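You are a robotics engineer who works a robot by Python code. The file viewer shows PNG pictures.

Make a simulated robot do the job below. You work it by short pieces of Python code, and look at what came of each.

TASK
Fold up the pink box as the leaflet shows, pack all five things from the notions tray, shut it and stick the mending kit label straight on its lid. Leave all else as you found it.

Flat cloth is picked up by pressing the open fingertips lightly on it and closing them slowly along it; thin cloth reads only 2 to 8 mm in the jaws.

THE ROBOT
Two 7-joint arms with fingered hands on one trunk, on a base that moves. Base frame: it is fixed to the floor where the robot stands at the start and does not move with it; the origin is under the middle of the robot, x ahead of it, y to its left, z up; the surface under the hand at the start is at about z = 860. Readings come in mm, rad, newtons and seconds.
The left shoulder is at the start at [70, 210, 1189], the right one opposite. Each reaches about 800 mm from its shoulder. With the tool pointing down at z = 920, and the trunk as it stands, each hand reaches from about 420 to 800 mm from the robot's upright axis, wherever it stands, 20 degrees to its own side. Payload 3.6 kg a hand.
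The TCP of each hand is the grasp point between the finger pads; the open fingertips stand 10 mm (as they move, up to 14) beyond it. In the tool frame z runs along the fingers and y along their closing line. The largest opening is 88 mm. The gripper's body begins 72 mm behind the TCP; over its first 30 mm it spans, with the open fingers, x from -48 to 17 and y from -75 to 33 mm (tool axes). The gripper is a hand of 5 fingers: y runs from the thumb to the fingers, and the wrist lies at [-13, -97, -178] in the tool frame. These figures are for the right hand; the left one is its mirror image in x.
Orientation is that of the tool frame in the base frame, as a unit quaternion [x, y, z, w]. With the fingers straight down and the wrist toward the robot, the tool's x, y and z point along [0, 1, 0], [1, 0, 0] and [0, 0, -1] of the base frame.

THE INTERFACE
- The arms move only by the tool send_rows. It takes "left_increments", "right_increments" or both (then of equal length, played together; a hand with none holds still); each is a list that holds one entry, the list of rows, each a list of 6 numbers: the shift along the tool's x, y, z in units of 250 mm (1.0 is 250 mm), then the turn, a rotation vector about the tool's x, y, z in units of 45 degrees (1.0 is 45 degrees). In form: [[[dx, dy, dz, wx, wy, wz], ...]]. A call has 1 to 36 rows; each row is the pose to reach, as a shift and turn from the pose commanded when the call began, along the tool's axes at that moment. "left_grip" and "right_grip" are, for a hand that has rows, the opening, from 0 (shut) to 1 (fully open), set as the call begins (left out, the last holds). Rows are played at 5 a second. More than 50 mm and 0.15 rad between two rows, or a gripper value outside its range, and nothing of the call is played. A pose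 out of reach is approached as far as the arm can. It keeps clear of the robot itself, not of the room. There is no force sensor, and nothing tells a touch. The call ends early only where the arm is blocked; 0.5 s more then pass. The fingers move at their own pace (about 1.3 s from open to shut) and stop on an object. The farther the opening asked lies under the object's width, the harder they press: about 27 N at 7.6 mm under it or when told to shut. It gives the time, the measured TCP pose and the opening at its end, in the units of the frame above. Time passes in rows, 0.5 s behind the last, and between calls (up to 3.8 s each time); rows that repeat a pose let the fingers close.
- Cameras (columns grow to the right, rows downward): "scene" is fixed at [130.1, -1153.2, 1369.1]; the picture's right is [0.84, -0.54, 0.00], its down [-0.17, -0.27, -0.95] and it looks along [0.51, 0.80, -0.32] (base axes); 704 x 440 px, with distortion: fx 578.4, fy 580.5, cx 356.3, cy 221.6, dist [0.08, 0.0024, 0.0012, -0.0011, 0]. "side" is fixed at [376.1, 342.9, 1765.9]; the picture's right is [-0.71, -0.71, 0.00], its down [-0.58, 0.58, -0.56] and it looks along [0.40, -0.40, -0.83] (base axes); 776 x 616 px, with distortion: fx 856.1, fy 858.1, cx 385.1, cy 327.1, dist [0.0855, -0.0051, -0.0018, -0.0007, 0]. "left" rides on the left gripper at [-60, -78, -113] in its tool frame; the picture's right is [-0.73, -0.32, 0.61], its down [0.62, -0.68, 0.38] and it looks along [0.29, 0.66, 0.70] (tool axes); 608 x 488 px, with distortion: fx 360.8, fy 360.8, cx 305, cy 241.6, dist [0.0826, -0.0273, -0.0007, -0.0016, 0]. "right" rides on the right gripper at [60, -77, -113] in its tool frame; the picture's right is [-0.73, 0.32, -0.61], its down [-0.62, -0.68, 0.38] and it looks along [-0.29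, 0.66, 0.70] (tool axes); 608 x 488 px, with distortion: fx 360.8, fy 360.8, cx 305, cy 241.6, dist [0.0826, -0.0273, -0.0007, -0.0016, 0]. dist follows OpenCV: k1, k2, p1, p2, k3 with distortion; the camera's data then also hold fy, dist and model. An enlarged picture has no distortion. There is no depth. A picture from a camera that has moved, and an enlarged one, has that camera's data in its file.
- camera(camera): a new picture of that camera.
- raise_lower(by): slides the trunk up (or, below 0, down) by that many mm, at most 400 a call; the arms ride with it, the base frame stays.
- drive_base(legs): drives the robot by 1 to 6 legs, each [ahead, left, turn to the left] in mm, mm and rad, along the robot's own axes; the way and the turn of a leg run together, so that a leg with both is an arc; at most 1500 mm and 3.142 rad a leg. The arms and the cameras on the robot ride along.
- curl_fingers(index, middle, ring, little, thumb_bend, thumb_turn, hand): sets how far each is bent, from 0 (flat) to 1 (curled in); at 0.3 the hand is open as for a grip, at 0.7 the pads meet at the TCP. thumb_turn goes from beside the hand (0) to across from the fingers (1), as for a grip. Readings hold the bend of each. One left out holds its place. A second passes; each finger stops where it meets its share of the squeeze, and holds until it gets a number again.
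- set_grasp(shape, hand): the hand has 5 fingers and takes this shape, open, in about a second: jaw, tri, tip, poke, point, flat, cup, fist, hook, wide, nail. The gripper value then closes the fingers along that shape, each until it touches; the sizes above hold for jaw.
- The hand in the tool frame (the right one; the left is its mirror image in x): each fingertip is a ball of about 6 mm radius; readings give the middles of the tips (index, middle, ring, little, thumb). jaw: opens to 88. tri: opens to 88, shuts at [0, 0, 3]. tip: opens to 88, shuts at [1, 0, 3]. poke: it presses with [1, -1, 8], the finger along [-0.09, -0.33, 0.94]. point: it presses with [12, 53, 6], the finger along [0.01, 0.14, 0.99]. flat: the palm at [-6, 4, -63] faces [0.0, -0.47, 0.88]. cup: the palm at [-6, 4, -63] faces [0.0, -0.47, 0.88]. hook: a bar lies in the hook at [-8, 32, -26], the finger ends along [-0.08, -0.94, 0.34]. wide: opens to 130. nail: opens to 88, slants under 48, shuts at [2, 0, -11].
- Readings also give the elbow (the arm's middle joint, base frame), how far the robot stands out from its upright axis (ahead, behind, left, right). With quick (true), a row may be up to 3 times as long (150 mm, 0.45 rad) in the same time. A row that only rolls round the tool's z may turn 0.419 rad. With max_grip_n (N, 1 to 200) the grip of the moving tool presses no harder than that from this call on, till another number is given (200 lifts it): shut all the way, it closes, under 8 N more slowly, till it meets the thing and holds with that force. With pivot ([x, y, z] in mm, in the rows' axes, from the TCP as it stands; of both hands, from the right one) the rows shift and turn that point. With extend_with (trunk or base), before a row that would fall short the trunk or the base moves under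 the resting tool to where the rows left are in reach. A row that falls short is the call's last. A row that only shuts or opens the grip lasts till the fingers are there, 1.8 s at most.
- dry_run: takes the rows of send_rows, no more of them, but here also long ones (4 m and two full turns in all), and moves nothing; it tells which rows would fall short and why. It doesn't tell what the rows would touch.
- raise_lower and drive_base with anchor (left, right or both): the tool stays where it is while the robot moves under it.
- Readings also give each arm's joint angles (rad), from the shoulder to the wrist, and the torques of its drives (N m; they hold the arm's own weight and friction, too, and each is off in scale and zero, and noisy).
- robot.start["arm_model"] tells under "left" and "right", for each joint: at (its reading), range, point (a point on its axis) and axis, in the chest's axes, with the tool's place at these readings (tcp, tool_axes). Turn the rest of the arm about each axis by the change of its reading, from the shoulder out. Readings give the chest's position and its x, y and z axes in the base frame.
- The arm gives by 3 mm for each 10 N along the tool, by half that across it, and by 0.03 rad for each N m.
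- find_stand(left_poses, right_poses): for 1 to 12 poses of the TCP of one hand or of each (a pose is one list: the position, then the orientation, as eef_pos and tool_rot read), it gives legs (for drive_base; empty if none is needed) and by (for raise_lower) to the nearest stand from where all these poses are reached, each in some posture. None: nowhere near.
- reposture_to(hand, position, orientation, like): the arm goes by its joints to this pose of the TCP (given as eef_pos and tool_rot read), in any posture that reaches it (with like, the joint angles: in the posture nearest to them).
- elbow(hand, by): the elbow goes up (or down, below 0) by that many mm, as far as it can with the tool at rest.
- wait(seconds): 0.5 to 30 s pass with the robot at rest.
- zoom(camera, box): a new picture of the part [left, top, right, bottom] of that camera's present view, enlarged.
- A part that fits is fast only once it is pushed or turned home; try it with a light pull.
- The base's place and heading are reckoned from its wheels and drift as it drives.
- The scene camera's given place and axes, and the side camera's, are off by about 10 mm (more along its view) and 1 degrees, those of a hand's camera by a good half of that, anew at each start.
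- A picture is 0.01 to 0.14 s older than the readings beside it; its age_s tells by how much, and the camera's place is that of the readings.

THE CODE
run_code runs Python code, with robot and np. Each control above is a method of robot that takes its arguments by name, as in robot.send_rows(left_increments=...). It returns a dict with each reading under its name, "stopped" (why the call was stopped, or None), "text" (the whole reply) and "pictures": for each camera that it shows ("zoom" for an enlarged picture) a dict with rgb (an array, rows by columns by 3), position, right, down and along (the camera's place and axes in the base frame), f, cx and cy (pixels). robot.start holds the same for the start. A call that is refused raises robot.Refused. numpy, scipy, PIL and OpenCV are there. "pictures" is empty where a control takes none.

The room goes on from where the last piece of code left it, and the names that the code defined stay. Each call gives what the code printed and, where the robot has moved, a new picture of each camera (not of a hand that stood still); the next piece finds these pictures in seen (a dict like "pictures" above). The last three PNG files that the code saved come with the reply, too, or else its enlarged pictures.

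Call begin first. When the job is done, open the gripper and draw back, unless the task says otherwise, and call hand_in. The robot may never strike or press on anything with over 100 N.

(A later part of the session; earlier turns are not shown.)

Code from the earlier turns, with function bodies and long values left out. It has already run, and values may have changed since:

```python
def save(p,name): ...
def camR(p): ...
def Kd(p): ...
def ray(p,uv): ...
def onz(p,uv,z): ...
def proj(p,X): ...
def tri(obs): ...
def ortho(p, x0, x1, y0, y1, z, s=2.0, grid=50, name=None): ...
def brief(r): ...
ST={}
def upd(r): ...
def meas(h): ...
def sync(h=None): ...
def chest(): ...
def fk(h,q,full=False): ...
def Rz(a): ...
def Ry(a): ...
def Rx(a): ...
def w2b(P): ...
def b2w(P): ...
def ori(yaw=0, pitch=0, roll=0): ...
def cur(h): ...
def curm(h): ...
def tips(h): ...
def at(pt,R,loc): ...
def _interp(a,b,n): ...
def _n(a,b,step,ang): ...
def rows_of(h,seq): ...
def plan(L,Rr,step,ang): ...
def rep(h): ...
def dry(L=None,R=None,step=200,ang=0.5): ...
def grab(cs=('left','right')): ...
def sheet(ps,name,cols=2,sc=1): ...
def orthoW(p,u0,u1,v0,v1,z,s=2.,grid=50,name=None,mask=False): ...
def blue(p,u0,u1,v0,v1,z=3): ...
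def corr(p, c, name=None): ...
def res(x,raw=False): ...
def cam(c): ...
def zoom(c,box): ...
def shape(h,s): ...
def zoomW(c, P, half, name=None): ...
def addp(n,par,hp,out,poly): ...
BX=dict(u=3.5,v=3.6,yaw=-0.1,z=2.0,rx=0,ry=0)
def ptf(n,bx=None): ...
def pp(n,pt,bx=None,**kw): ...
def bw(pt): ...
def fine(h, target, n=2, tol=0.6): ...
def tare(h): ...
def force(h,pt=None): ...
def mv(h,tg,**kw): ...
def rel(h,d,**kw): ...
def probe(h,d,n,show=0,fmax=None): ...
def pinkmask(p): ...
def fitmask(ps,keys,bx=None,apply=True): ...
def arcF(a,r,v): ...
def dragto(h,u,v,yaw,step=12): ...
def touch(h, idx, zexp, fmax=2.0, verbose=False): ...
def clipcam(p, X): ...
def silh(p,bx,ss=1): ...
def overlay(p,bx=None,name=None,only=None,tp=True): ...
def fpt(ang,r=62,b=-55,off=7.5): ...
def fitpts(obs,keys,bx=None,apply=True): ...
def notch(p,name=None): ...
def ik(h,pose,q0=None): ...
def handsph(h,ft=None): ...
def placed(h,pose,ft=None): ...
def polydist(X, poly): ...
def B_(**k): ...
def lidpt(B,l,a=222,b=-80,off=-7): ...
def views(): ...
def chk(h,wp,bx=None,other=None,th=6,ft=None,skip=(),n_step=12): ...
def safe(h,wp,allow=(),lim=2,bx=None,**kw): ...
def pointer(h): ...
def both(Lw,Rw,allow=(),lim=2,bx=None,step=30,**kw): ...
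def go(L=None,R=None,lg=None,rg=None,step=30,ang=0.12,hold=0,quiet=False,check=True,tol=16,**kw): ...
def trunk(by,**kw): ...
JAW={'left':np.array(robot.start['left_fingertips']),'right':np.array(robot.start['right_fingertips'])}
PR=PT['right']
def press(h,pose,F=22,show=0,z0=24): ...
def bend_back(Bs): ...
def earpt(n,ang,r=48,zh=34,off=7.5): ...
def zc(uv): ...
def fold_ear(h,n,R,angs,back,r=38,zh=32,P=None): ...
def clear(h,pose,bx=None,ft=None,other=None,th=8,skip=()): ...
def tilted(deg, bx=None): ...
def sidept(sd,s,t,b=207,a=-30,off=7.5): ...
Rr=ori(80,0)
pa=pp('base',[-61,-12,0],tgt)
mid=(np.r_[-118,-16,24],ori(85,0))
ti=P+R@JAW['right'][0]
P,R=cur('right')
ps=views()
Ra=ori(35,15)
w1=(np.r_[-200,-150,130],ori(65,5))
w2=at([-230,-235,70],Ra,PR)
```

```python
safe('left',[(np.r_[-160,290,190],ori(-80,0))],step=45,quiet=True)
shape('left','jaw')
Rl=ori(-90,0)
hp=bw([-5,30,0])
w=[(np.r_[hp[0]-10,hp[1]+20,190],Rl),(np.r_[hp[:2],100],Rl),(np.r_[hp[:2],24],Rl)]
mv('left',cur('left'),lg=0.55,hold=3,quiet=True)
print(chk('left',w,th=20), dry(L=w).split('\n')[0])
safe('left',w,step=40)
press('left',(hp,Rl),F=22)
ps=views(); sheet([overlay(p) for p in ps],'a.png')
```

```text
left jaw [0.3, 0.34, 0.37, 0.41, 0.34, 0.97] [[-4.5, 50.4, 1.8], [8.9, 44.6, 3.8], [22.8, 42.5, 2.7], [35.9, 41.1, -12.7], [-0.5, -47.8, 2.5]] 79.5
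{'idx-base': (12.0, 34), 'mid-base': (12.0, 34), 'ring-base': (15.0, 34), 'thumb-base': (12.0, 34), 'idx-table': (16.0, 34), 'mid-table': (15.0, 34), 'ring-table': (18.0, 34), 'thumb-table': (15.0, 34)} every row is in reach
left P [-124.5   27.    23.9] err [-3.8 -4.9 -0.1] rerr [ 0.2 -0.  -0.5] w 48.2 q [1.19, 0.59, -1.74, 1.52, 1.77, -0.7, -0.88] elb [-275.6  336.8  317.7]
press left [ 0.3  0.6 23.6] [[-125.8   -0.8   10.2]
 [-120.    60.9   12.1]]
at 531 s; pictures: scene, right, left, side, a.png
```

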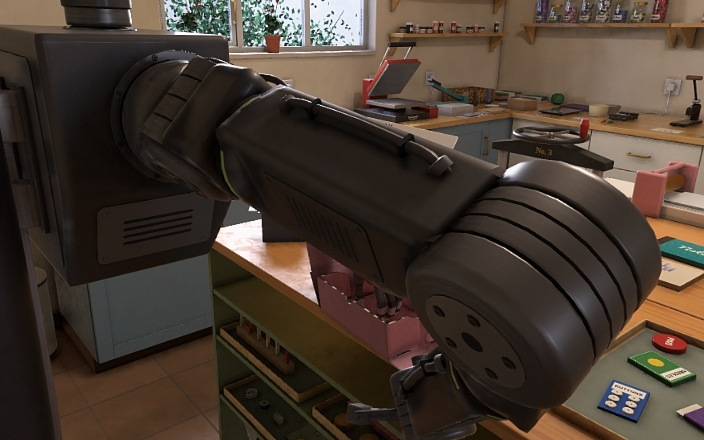

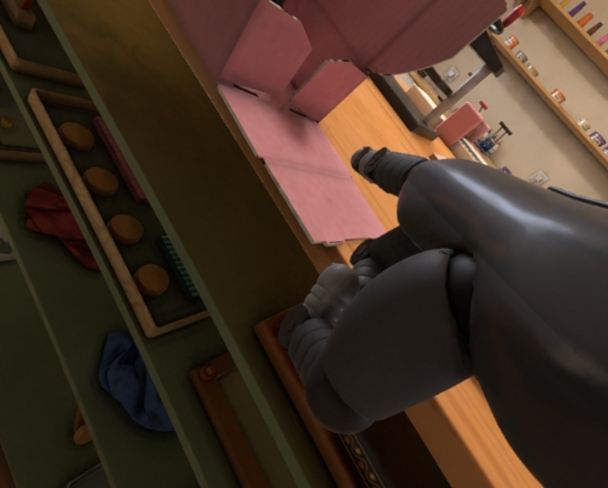

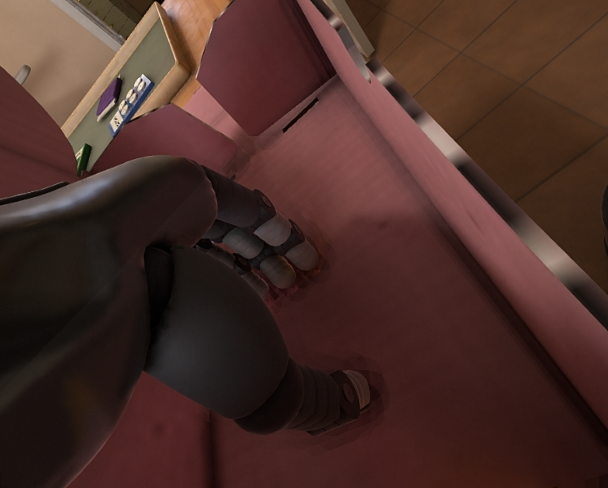

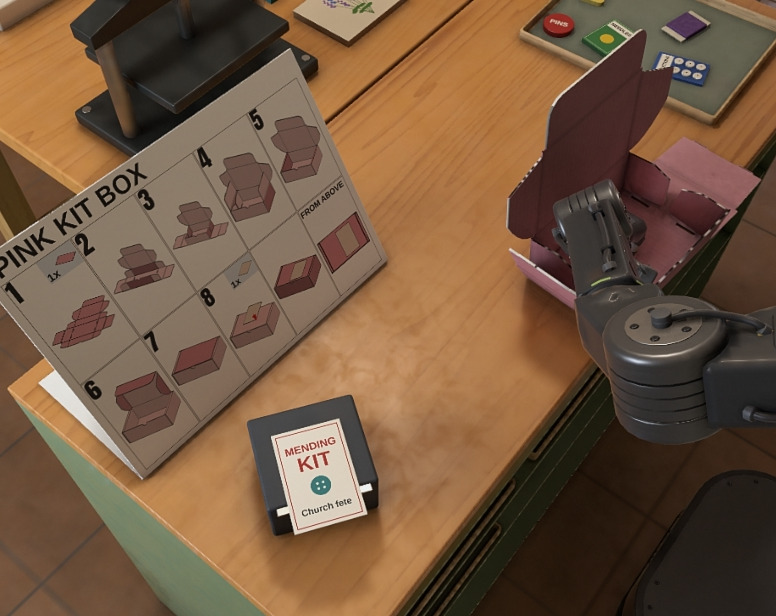

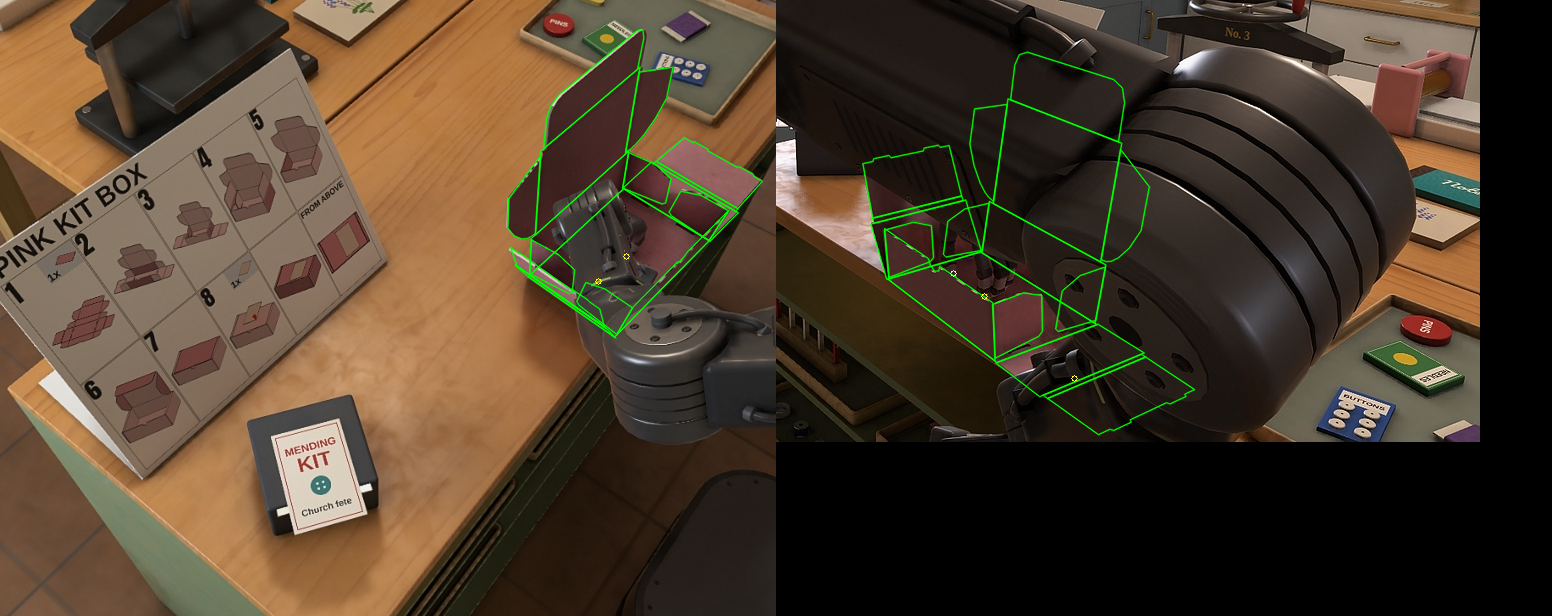

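```python
Ra=ori(35,20)
print(ST['right_fingertips'][0])
w=[at([-232,-232,-14],Ra,PR)]
safe('right',w,hold=1)
print(tips('right')[0])
w=at([-186,-212,-14],Ra,PR)
safe('right',[w],hold=1,step=15); fine('right',w); print(tips('right')[0])
tare('right')
mv('right',(cur('right')[0]+[0,0,32],Ra),step=8,hold=1); print(tips('right')[0],force('right',tips('right')[0]))
```

```text
[10.0, 81.5, -20.7]
right P [-284.3 -280.8  -60.7] err [-1.1 -1.3  1.4] rerr [-0.1  0.  -0.1] w 68.5 q [0.65, 1.27, -1.93, 1.89, -1.46, -0.57, 2.44] elb [-463.2 -518.   319.4]
[-233.  -232.7  -13.5]
NOT MOVED right {'idx-iR': (-3.0, 4)}
Traceback (most recent call last):
  File "code84", line 8, in <module>
    safe('right',[w],hold=1,step=15); fine('right',w); print(tips('right')[0])
    ~~~~^^^^^^^^^^^^^^^^^^^^^^^^^^^^
  File "code46", line 14, in safe
    if bad: print('NOT MOVED',h,bad); raise RuntimeError('clearance')
                                      ^^^^^^^^^^^^^^^^^^^^^^^^^^^^^^^
RuntimeError: clearance
at 533 s; pictures: scene, right, side
```

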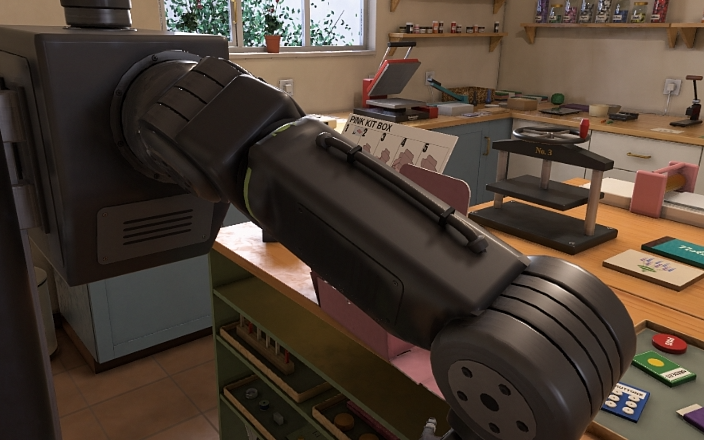

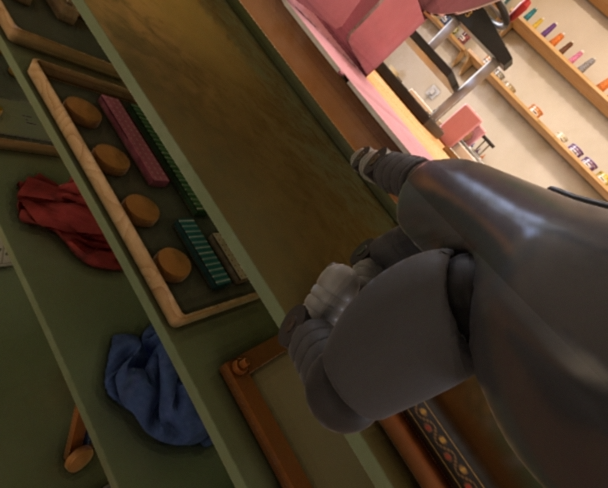

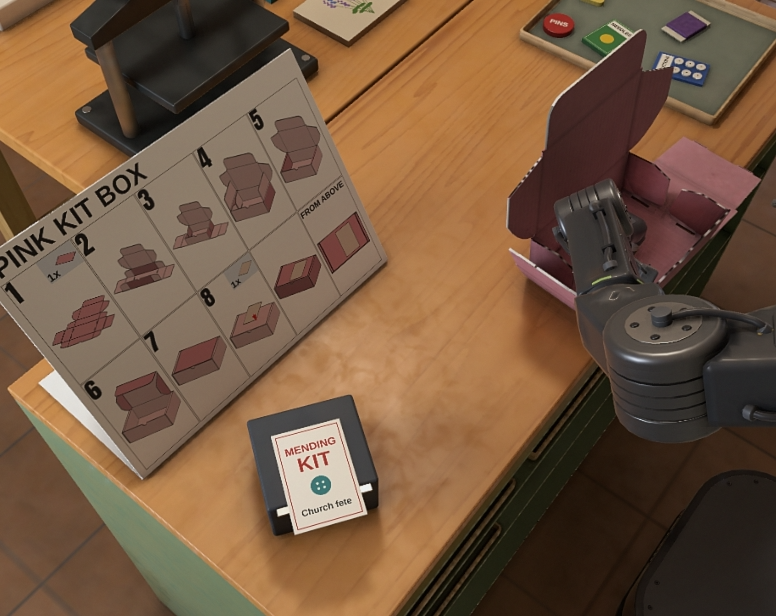

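```python
w0=at([-225,-228,-23],Ra,PR); w=at([-186,-210,-23],Ra,PR)
safe('right',[w0,w],hold=1,step=15); fine('right',w); print(tips('right')[0])
tare('right')
mv('right',(cur('right')[0]+[0,0,42],Ra),step=8,hold=1); print(tips('right')[0],force('right',tips('right')[0]))
wp=[(20,3,210,-42,ori(37,20)),(30,5,207,-34,ori(42,20)),(45,7,207,-30,ori(48,20)),(60,8,207,-30,ori(52,20)),(75,8,207,-30,ori(55,20)),(84,8,205,-30,ori(58,20)),(91,10,203,-30,ori(58,20))]
W=[at(sidept('R',s,t,b,a),R,PR) for s,t,b,a,R in wp]
for (s,t,b,a,R),w in zip(wp,W):
    print(s,w[0],clear('right',w,bx=B_(sR=s,tR=t,iR=t),other=placed('left',curm('left')),th=10))
print(dry(R=W).split('\n')[0])
```

```text
right P [-238.5 -258.6  -70.1] err [-1.3 -1.1  1. ] rerr [-0.2  0.2 -0.1] w 68.5 q [0.69, 1.16, -1.87, 1.81, -1.33, -0.5, 2.37] elb [-440.3 -499.8  301.6]
[-185.3 -207.8  -22. ]
right P [-235.6 -255.8  -29.1] err [0.1 0.2 0. ] rerr [-0.1  0.  -0.1] w 67.4 q [0.74, 1.26, -1.85, 1.96, -1.18, -0.44, 2.21] elb [-452.  -514.1  325.9]
[-184.8 -208.8   18.9] [ 1.5  0.5 -0.9]
20 [-226.9 -249.4  -15.1] ['idx-iR -8']
30 [-213.6 -244.2    1.5] ['idx-iR -1']
45 [-202.4 -232.5   24.1] ['idx-iR 1']
60 [-196.5 -213.7   40.6] ['idx-iR 1']
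75 [-191.2 -191.4   50.6] ['idx-iR 1']
84 [-186.7 -178.    51.5] ['idx-iR 1']
91 [-185.6 -165.    50.2] ['idx-iR 1']
every row is in reach
at 538 s; pictures: scene, right, side
```

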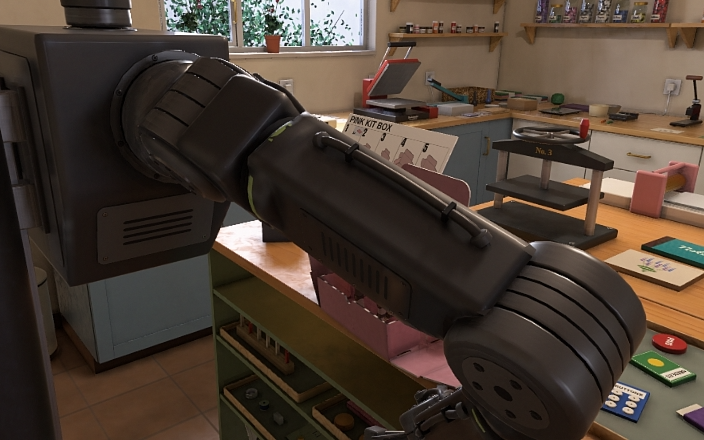

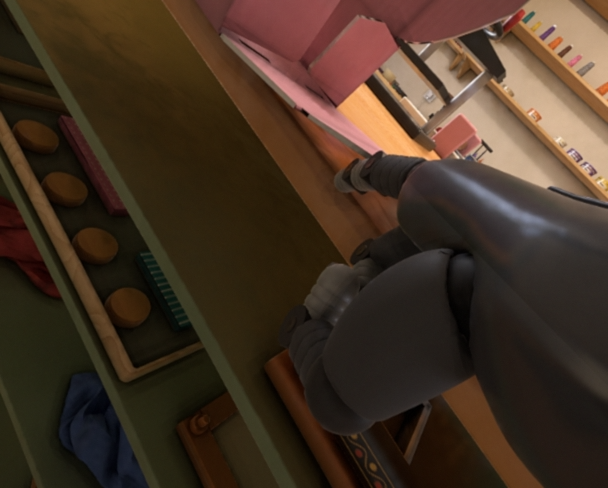

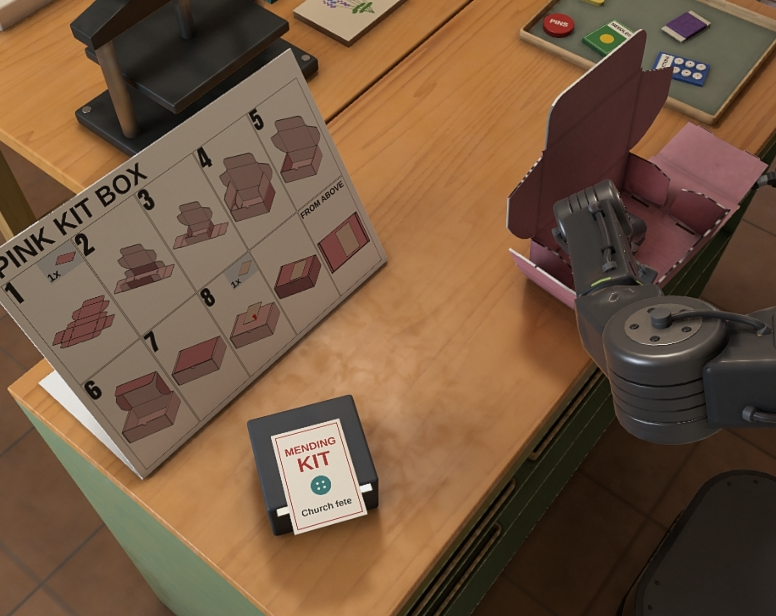

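```python
mv('right',W[:5],step=10,hold=1); print(tips('right')[0],force('right',tips('right')[0]))
BX.update(sR=75,tR=8,iR=8)
ps=[cam('side'),cam('right'),cam('left'),zoom('scene',[250,130,704,414])]
sheet([overlay(p) for p in ps],'a.png')
```

```text
right P [-189.8 -192.4   50. ] err [ 1.5 -1.  -0.6] rerr [ 0.1 -0.4 -0.2] w 64.3 q [1.19, 1.21, -2.0, 2.04, -1.02, -0.07, 2.07] elb [-410.9 -507.5  362.3]
[-152.5 -138.9   91.9] [-7.1 -9.3  3.4]
at 542 s; pictures: scene, right, side, a.png
```

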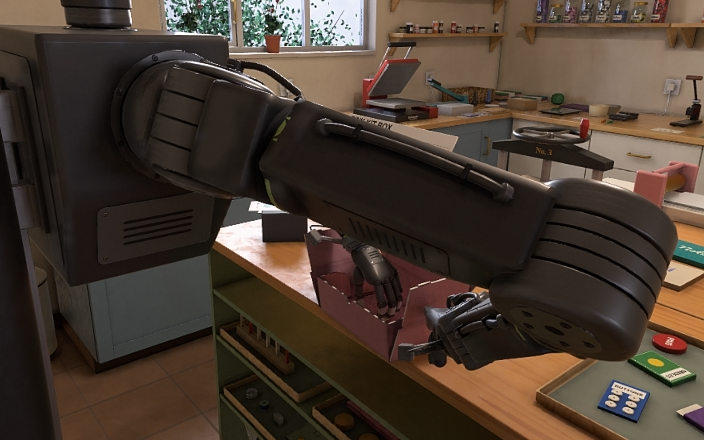

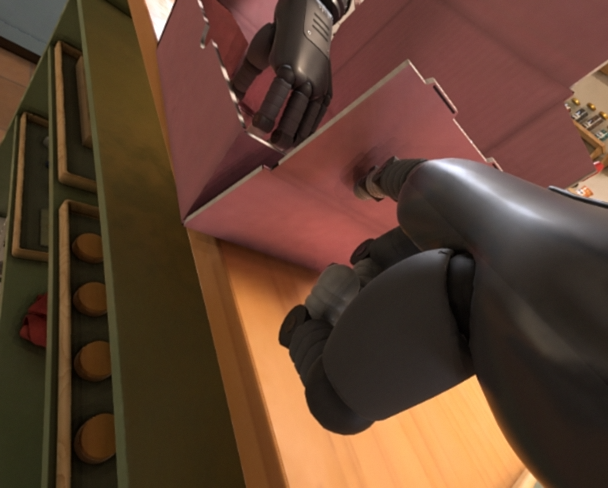

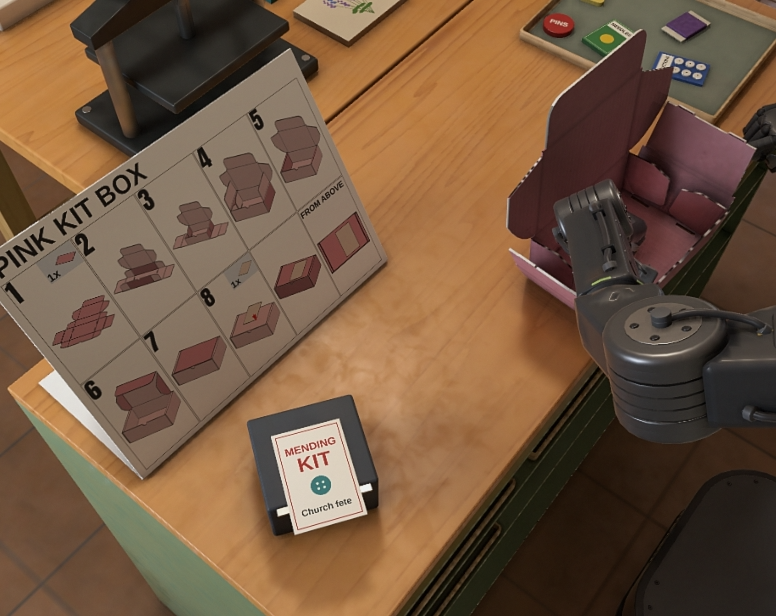

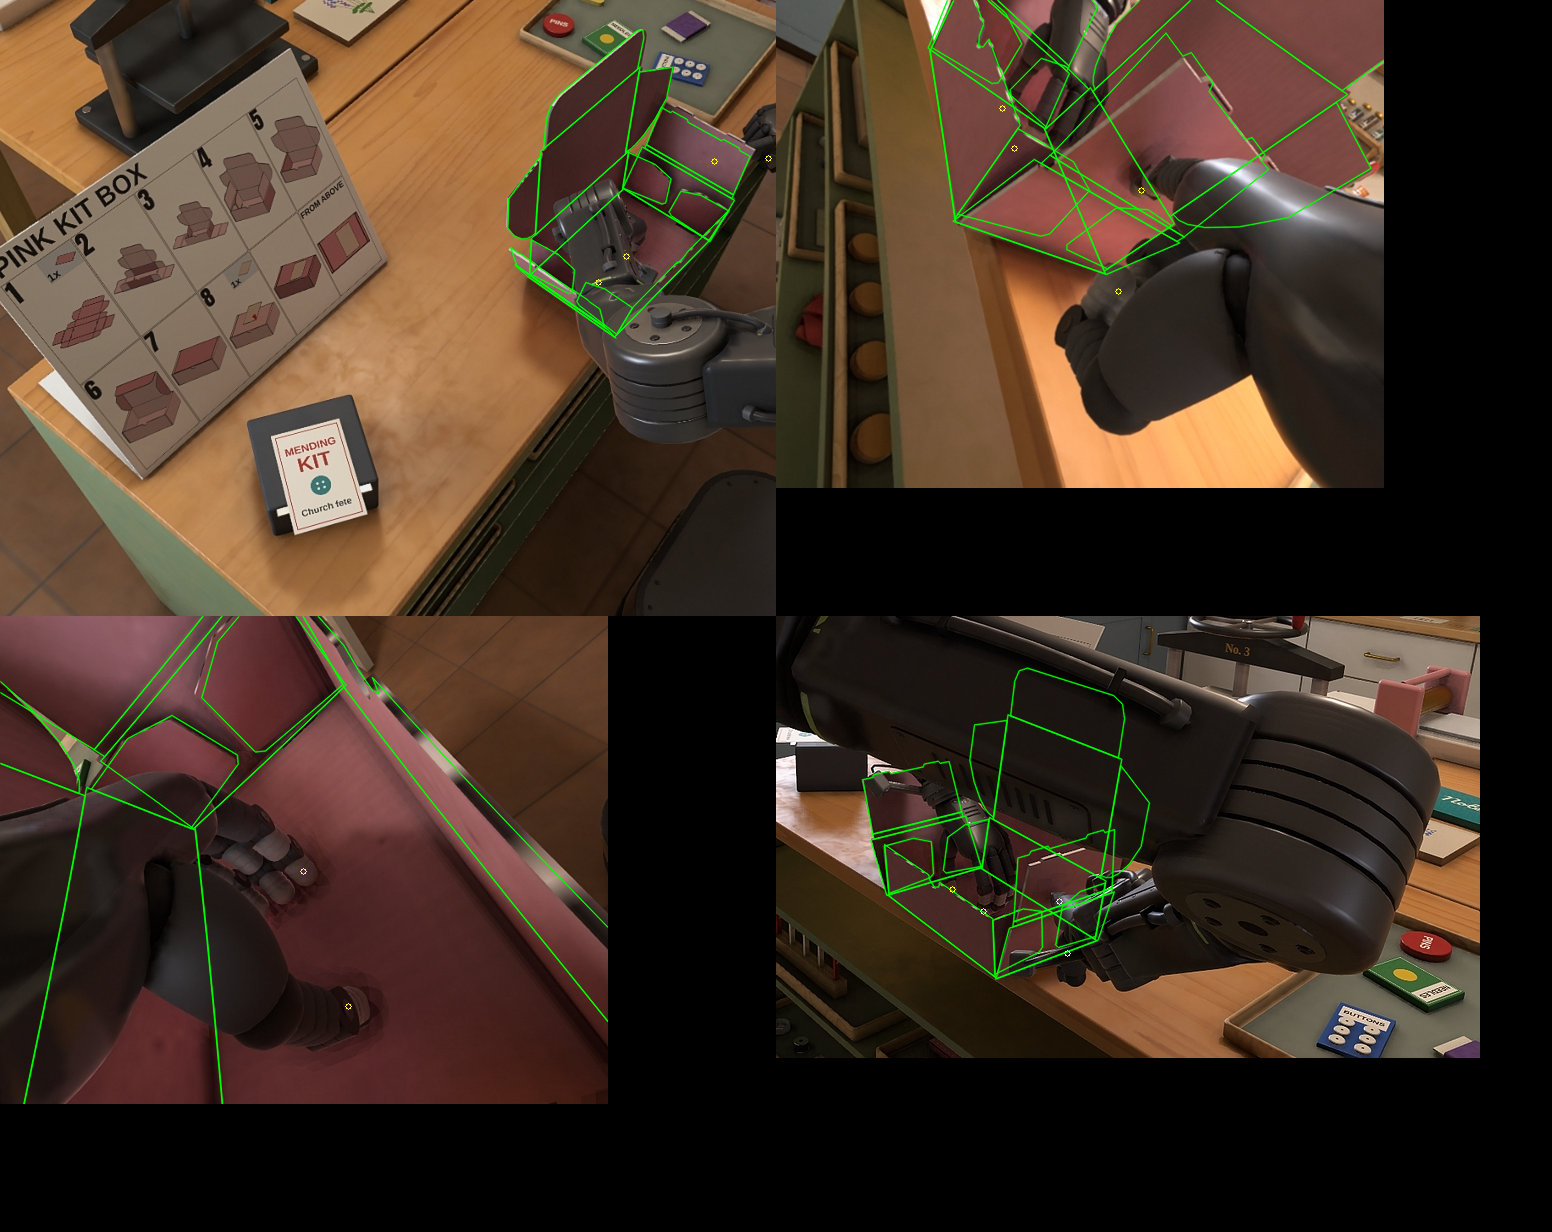

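```python
mv('right',W[5],step=6,hold=1); print(tips('right')[0],force('right',tips('right')[0]))
w=at(sidept('R',90,8,203,-30),ori(58,20),PR)
mv('right',w,step=4,hold=3); print(tips('right')[0],force('right',tips('right')[0]))
BX.update(sR=90,tR=8,iR=8)
ps=[zoomW('side',bw([0,-100,70]),130),cam('right'),cam('left'),zoomW('scene',bw([0,-100,70]),130)]
sheet(ps,'a.png')
```

```text
right P [-188.6 -177.9   50.3] err [-1.9  0.1 -1.2] rerr [-0.1 -0.2 -0.3] w 63.4 q [1.22, 1.17, -2.01, 2.02, -1.0, -0.04, 2.06] elb [-395.2 -503.4  360.8]
[-159.6 -119.6   90.2] [ -7.4 -11.2   3.7]
right P [-187.1 -169.    50.9] err [-1.2 -0.7  0.7] rerr [ 0.1 -0.1 -0.3] w 71.4 q [1.28, 1.13, -2.08, 2.02, -0.96, -0.09, 2.05] elb [-385.  -494.4  361.5]
[-165.   -99.4  105.7] [ -7.4 -12.    3.9]
at 546 s; pictures: scene, right, side, a.png
```

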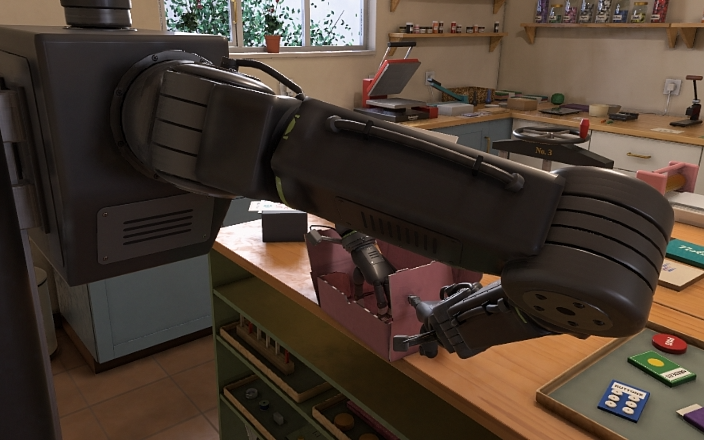

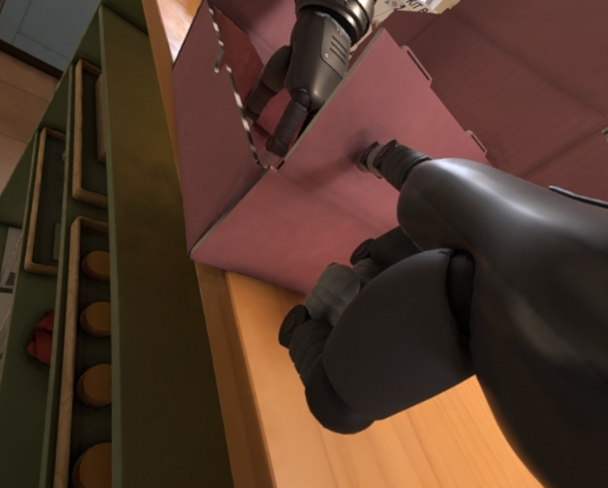

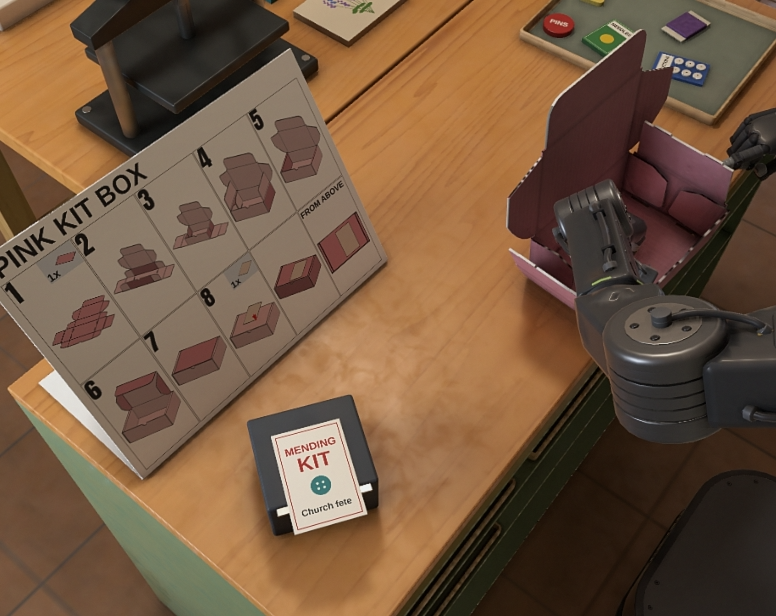

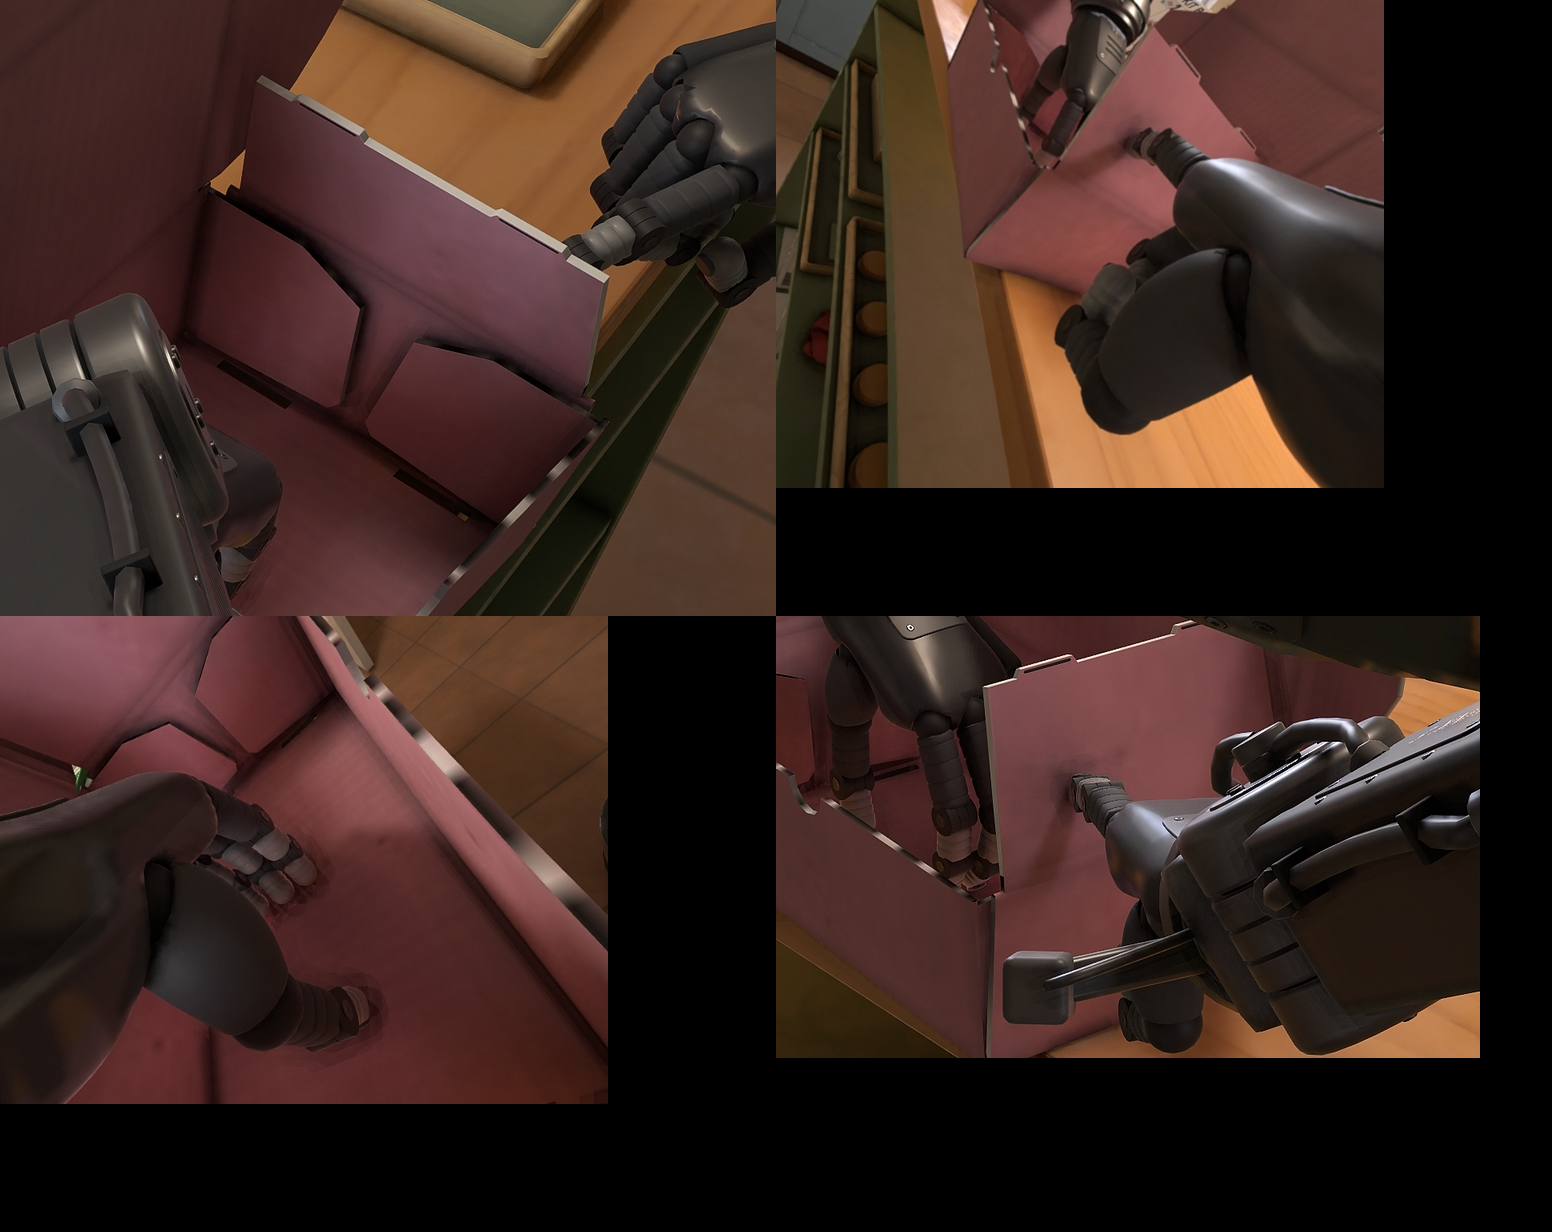

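```python
w1=at(sidept('R',70,4,203,-35),ori(58,20),PR); w2=at(sidept('R',50,0,215,-40)+[0,-10,15],ori(62,20),PR)
mv('right',[w1,w2],step=12,quiet=True)
mv('right',(cur('right')[0]+[0,-25,70],ori(75,20)),step=30)
shape('right','jaw')
GT={}
for g in (1,0.8,0.65,0.5,0.35,0.2,0.08):
    mv('right',cur('right'),rg=g,hold=4,quiet=True); GT[g]=np.array(ST['right_fingertips']); print(g,ST['right_grip_width'],GT[g].tolist())
mv('right',cur('right'),rg=0.65,hold=5,quiet=True)
ps=views(); BX.update(sR=63,tR=3,iR=4); fitmask(ps,['u','v','yaw','sR','iR','B'])
sheet([overlay(p) for p in ps],'a.png')
```

```text
right P [-196.4 -278.   116.6] err [ 1.  -0.5  0.5] rerr [-0.  -0.1 -0.1] w 67.7 q [0.64, 1.4, -1.1, 1.88, -0.73, 0.74, 1.61] elb [-471.7 -528.3  369.7]
right jaw [0.3, 0.33, 0.36, 0.41, 0.36, 0.98] [[5.1, 50.5, 2.4], [-9.5, 45.8, 3.4], [-22.7, 43.0, 1.8], [-37.3, 39.1, -12.9], [0.3, -47.6, 1.6]] 77.8
1 80.2 [[4.8, 50.2, 2.1], [-9.3, 49.9, 2.8], [-23.1, 49.9, 0.0], [-35.6, 47.1, -16.3], [-0.4, -50.5, 0.1]]
0.8 68.1 [[5.5, 40.5, 2.9], [-9.3, 42.1, 3.3], [-23.2, 41.4, -0.3], [-35.2, 41.5, -11.2], [0.3, -42.0, 2.0]]
0.65 55.6 [[4.8, 34.9, 2.9], [-9.9, 35.1, 3.5], [-23.6, 34.6, 0.0], [-34.6, 36.6, -11.5], [0.3, -35.4, 2.1]]
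0.5 43.7 [[5.3, 28.1, 2.4], [-9.2, 27.7, 3.3], [-22.9, 27.7, -0.2], [-34.8, 29.6, -9.9], [-0.2, -28.0, 1.4]]
0.35 29.7 [[4.3, 20.8, 4.9], [-9.5, 21.8, 4.4], [-23.1, 22.4, 0.3], [-36.6, 24.4, -10.3], [-0.2, -22.0, 2.7]]
0.2 16.9 [[4.4, 14.1, 4.1], [-8.3, 15.3, 2.8], [-23.3, 15.5, -0.4], [-36.4, 17.5, -9.4], [0.4, -14.8, 1.5]]
0.08 7.7 [[4.7, 10.0, 1.5], [-9.7, 10.3, 3.0], [-23.3, 9.7, 0.2], [-36.3, 11.2, -9.7], [-0.5, -9.7, 2.2]]
{'u': -116.6, 'v': 1.1, 'yaw': -4.5, 'sR': 55.4, 'iR': 7.3, 'B': 83.0} cost 31094 -> 30700
at 564 s; pictures: scene, right, side, a.png
```

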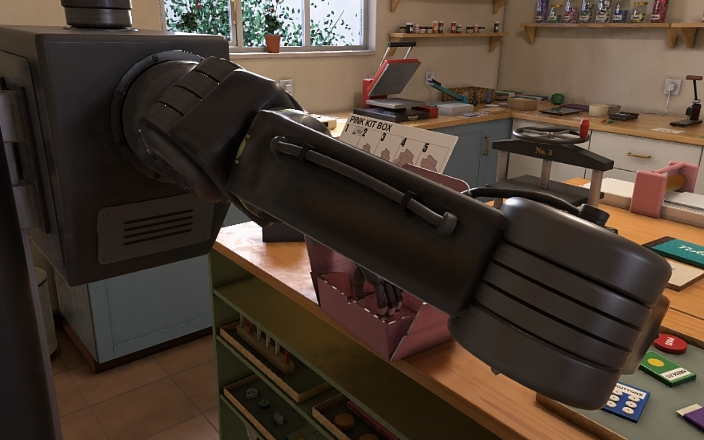

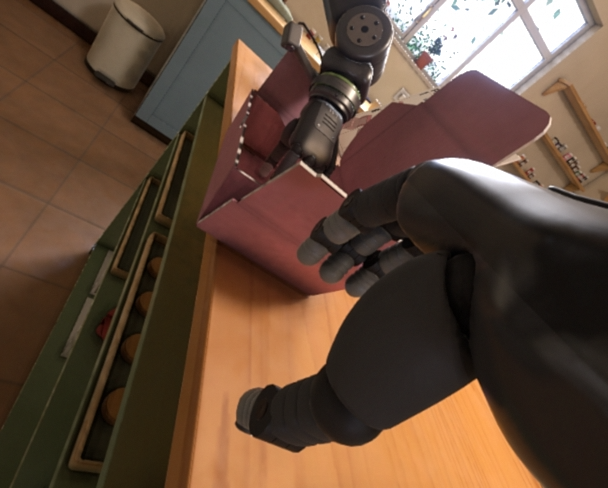

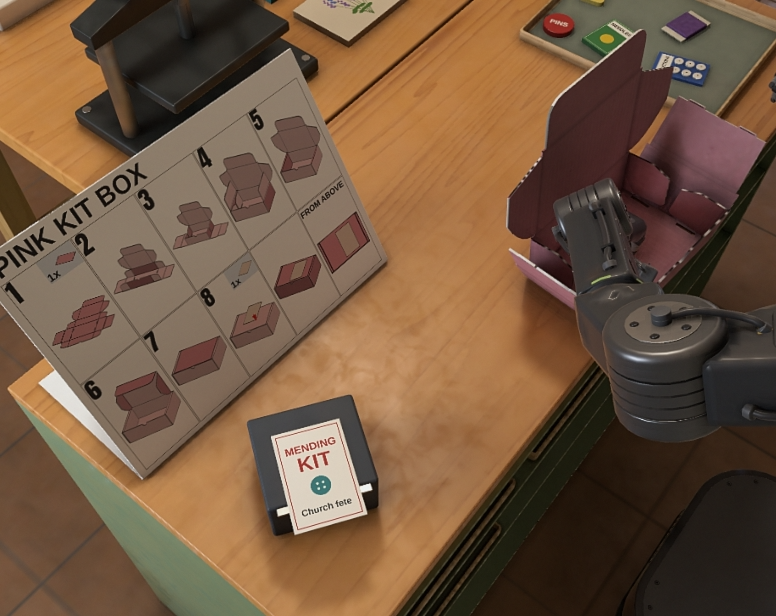

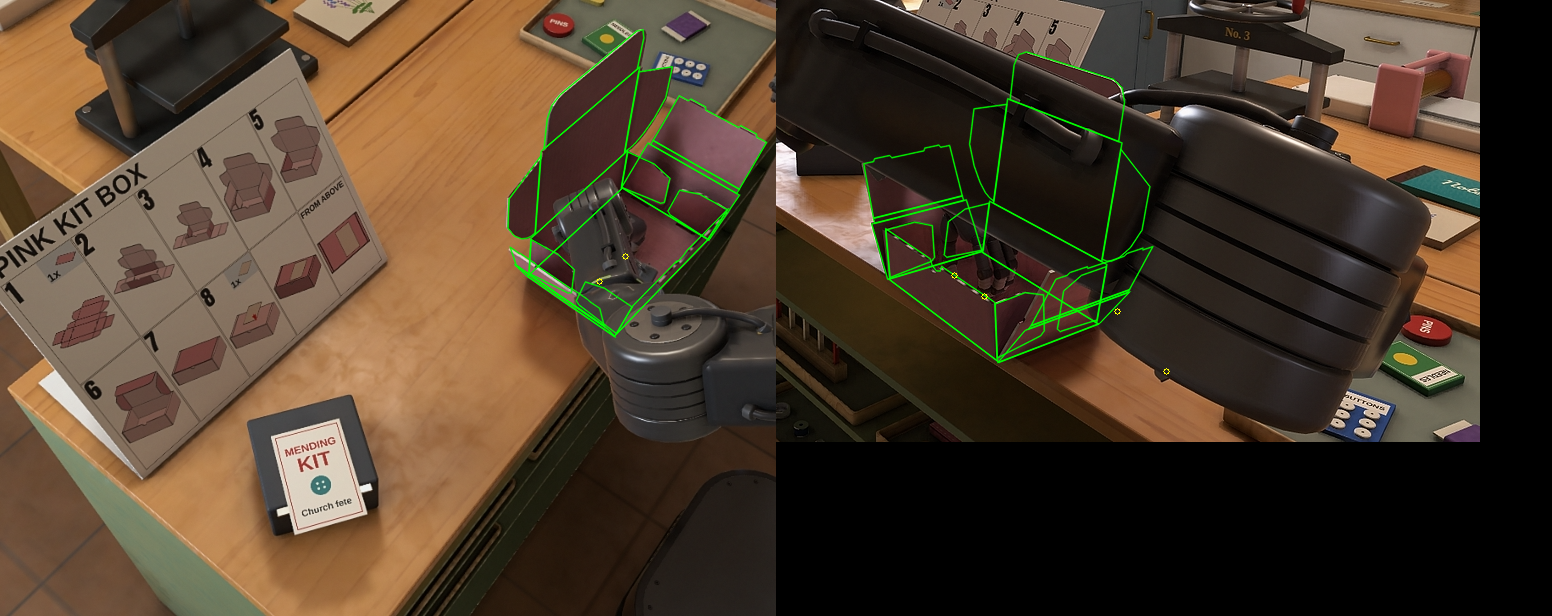

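```python
def ftg(h,g):
    D=12.5+88*g
    f=np.array([[4.8,D/2,3],[-9.3,D/2+.3,3.3],[-23.1,D/2+.3,0],[-35.5,D/2+1.5,-11],[0,-D/2-.3,2]])
    if h=='left': f[:,0]*=-1
    return f
def rollpose(sd,s,phi,r,pitch,g,a0=-9,off=7.5):
    sg=1 if sd=='L' else -1
    F=pp('i'+sd,[a0,sg*(183.8+r),-off],**{'s'+sd:s,'t'+sd:phi/2,'i'+sd:phi/2})
    return at(F,ori(BX['yaw']-sg*90,pitch),[0,(12.5+88*g)/2,3])
def rollthumb(sd,phi,r,zT,xT=-8,a0=-9):
    t=np.radians(phi/2);p=np.radians(phi)
    F=np.array([0,71.5])+6.3*np.array([np.sin(t),np.cos(t)])+r*np.array([np.sin(p),np.cos(p)])+7.5*np.array([-np.cos(p),np.sin(p)])
    d=F-[xT,zT]; D=np.linalg.norm(d); pitch=np.degrees(np.arctan2(d[1],d[0])); g=max((D-12.5)/88,0)
    return rollpose(sd,90,phi,r,pitch,g,a0),g,pitch
def tobox(P): return (np.array(P)-[BX['u'],BX['v'],0])@Rz(BX['yaw'])
oth=placed('left',curm('left'))
PH1=[(48,6,40,40),(60,10,42,38),(75,14,44,35),(88,20,46,32),(90,40,48,28),(90,60,50,26),(90,75,50,25)]
for s,phi,r,pt in PH1:
    w=rollpose('R',s,phi,r,pt,0.65)
    print(s,phi,tobox(w[0]),'thumb',tobox(w[0]+w[1]@ftg('right',.65)[4]),clear('right',w,bx=B_(sR=s,tR=phi/2,iR=phi/2),ft=ftg('right',.65),other=oth,th=10))
PH2=[(90,50,54),(105,50,49),(120,50,45),(135,49,41),(150,48,35),(165,47,29),(180,46,26)]
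for phi,r,zT in PH2:
    w,g,pt=rollthumb('R',phi,r,zT)
    print(phi,tobox(w[0]),round(g,2),round(pt),clear('right',w,bx=B_(sR=90,tR=phi/2,iR=phi/2),ft=ftg('right',g),other=oth,th=10), clear('left',curm('left'),bx=B_(sR=90,tR=phi/2,iR=phi/2),th=15,skip=('base',)))
W1=[rollpose('R',s,phi,r,pt,0.65) for s,phi,r,pt in PH1]
print(dry(R=W1+[rollthumb('R',*x)[0] for x in PH2]).split('\n')[0])
```

```text
48 6 [  -9.  -216.7   66.4] thumb [  -9.  -242.3   42.3] ['idx-iR -4', 'mid-iR -7', 'ring-iR -3', 'lit-iR -1']
60 10 [  -9.  -196.1   85.7] thumb [  -9.  -222.6   62.5] ['idx-iR -1', 'mid-iR -6', 'ring-iR 1', 'lit-iR 3']
75 14 [  -9.  -165.4  101.7] thumb [  -9.  -193.    79.9] ['idx-iR 0', 'mid-iR -2', 'ring-iR 1', 'lit-iR 7']
88 20 [  -9.  -133.6  107.8] thumb [  -9.  -162.4   87.5] ['idx-iR 0', 'mid-iR -0', 'ring-iR 2', 'lit-iR 10']
90 40 [  -9.  -112.9  105.3] thumb [  -9. -143.   87.] ['idx-iR -0', 'mid-iR -0', 'ring-iR 3']
90 60 [ -9.  -97.9  95.9] thumb [  -9.  -128.7   78.7] ['idx-iR -0', 'mid-iR -0', 'ring-iR 3']
90 75 [ -9.  -90.7  84.7] thumb [  -9.  -121.7   68. ] ['thumb-sR 6', 'thumb-tR 6', 'idx-iR -0', 'mid-iR -0', 'ring-iR 3']
90 [ -9.  -86.1  71.4] 0.64 25 ['thumb-eFR 6', 'thumb-sR 1', 'thumb-tR 9', 'idx-iR -0', 'mid-iR -0', 'ring-iR 3'] ['idx-table 4', 'mid-table 5', 'ring-table 8', 'thumb-table 5']
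105 [ -9.  -85.3  62.2] 0.61 18 ['thumb-eFR 6', 'thumb-sR 1', 'idx-iR 0', 'mid-iR -0', 'ring-iR 3'] ['idx-table 4', 'mid-table 5', 'ring-table 8', 'thumb-table 5']
120 [ -9.  -86.3  53.5] 0.56 10 ['thumb-eFR 6', 'thumb-sR 0', 'thumb-tR 10', 'idx-iR 0', 'mid-iR -0', 'ring-iR 2'] ['idx-table 4', 'mid-table 5', 'ring-table 8', 'thumb-table 5']
135 [ -9.  -89.3  45.8] 0.47 4 ['thumb-eFR 6', 'thumb-sR 0', 'thumb-tR 6', 'idx-iR 0', 'mid-iR 0', 'ring-iR 2'] ['idx-table 4', 'mid-table 5', 'ring-table 8', 'thumb-table 5']
150 [ -9.  -93.7  38.2] 0.36 0 ['thumb-eFR 6', 'thumb-sR 0', 'thumb-tR 6', 'idx-iR 0', 'mid-iR 0', 'ring-iR 2', 'lit-iR 8'] ['idx-table 4', 'mid-table 5', 'ring-table 8', 'thumb-table 5']
165 [ -9.  -99.2  31.9] 0.24 0 ['thumb-eFR 5', 'thumb-eBR 10', 'thumb-sR 0', 'thumb-tR 9', 'idx-iR 0', 'mid-iR 0', 'ring-iR 1', 'lit-iR 5'] ['idx-table 4', 'mid-table 5', 'ring-table 8', 'thumb-table 5']
180 [  -9.  -105.    28.7] 0.11 -1 ['idx-eFR 1', 'mid-eFR 4', 'thumb-eFR 5', 'ring-eBR 9', 'lit-eBR 9', 'thumb-eBR 9', 'idx-sR 6', 'mid-sR 7', 'ring-sR 7', 'lit-sR 8', 'thumb-sR 0', 'lit-tR 4', 'idx-iR -0', 'mid-iR 0', 'ring-iR 0', 'lit-iR 2', 'thumb-iR 7'] ['idx-table 4', 'mid-table 5', 'ring-table 8', 'thumb-table 5']
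every row is in reach
at 564 s; pictures: scene, side
```

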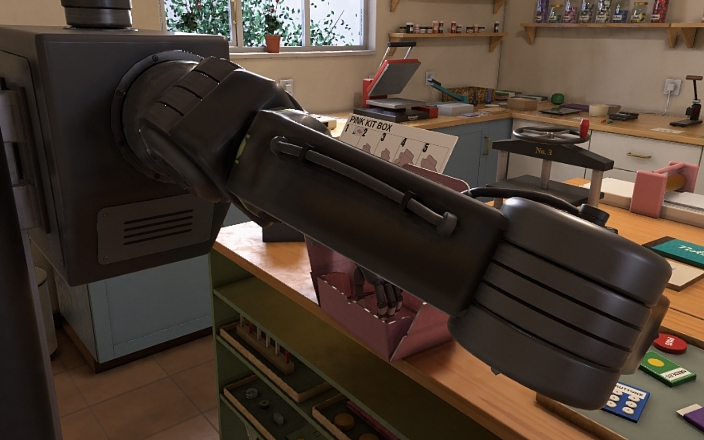

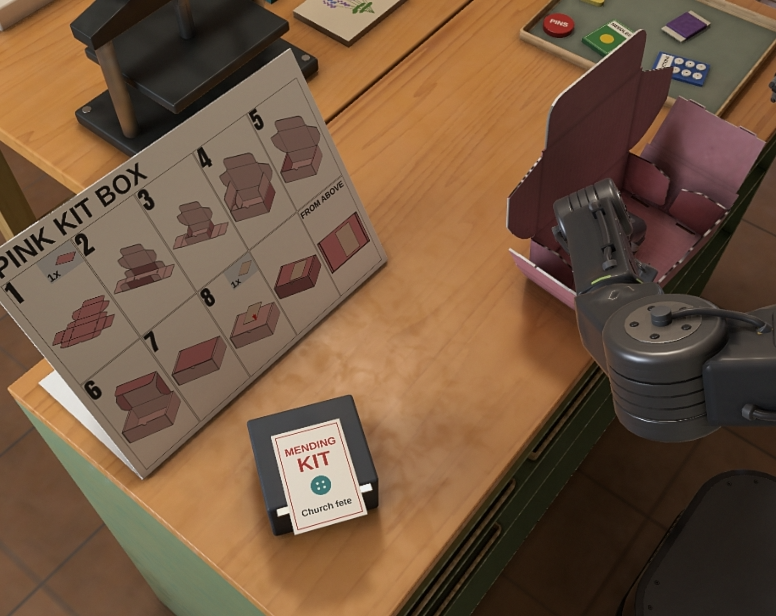

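```python
rel('left',[0,0,-2.5],hold=1,quiet=True); print('left F',force('left'))
w0=rollpose('R',48,6,40,40,0.65,off=22)
safe('right',[(w0[0]+[0,-15,20],w0[1]),w0],step=30,hold=1)
tare('right')
mv('right',W1[:4],step=8,ang=0.06,hold=1); print(force('right',tips('right')[0]),ST['right_fingertips'])
mv('right',W1[4:6],step=6,ang=0.06,hold=2); print(force('right',tips('right')[0]),ST['right_fingertips'])
BX.update(sR=90,tR=30,iR=30)
def look4(P=None,half=130,ov=True,name='a.png'):
    P=bw([0,-90,60]) if P is None else P
    ps=[zoomW('side',P,half),cam('right'),cam('left'),zoomW('scene',P,half)]
    sheet([overlay(p,only=ov if isinstance(ov,list) else None) if ov else p for p in ps],name); return ps
ps=look4(ov=['sR','tR','iR','base'])
```

```text
left F [-1.5  2.5 29.7]
right P [-142.5 -223.7   59.1] err [1.  2.2 1.2] rerr [-0.  -0.4 -0.1] w 57.3 q [0.6, 0.94, -1.04, 1.3, -0.5, 1.13, 1.2] elb [-399.5 -459.8  263.6]
right P [-135.4 -131.7  106.7] err [ 0.7 -0.3 -1.1] rerr [ 0.3 -0.1 -0.2] w 57.3 q [0.79, 0.93, -1.19, 1.63, -0.74, 0.8, 1.59] elb [-374.2 -460.6  284.7]
[-2.8 -6.  -0.6] [[5.2, 32.6, 4.7], [-9.2, 34.4, 3.1], [-22.6, 35.4, 0.0], [-34.6, 34.9, -10.3], [-0.2, -35.2, 2.7]]
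right P [-134.8  -96.7   98.1] err [-1.6 -0.9  2.2] rerr [ 0.1 -0.1 -0.2] w 57.6 q [0.9, 0.86, -1.32, 1.66, -0.92, 0.7, 1.79] elb [-346.1 -443.   290.3]
[-3.6 -6.6  1.1] [[5.6, 36.8, 2.6], [-9.2, 34.4, 3.1], [-22.6, 35.4, 0.0], [-34.6, 34.9, -10.3], [-0.2, -35.2, 2.7]]
at 572 s; pictures: scene, right, side, a.png
```

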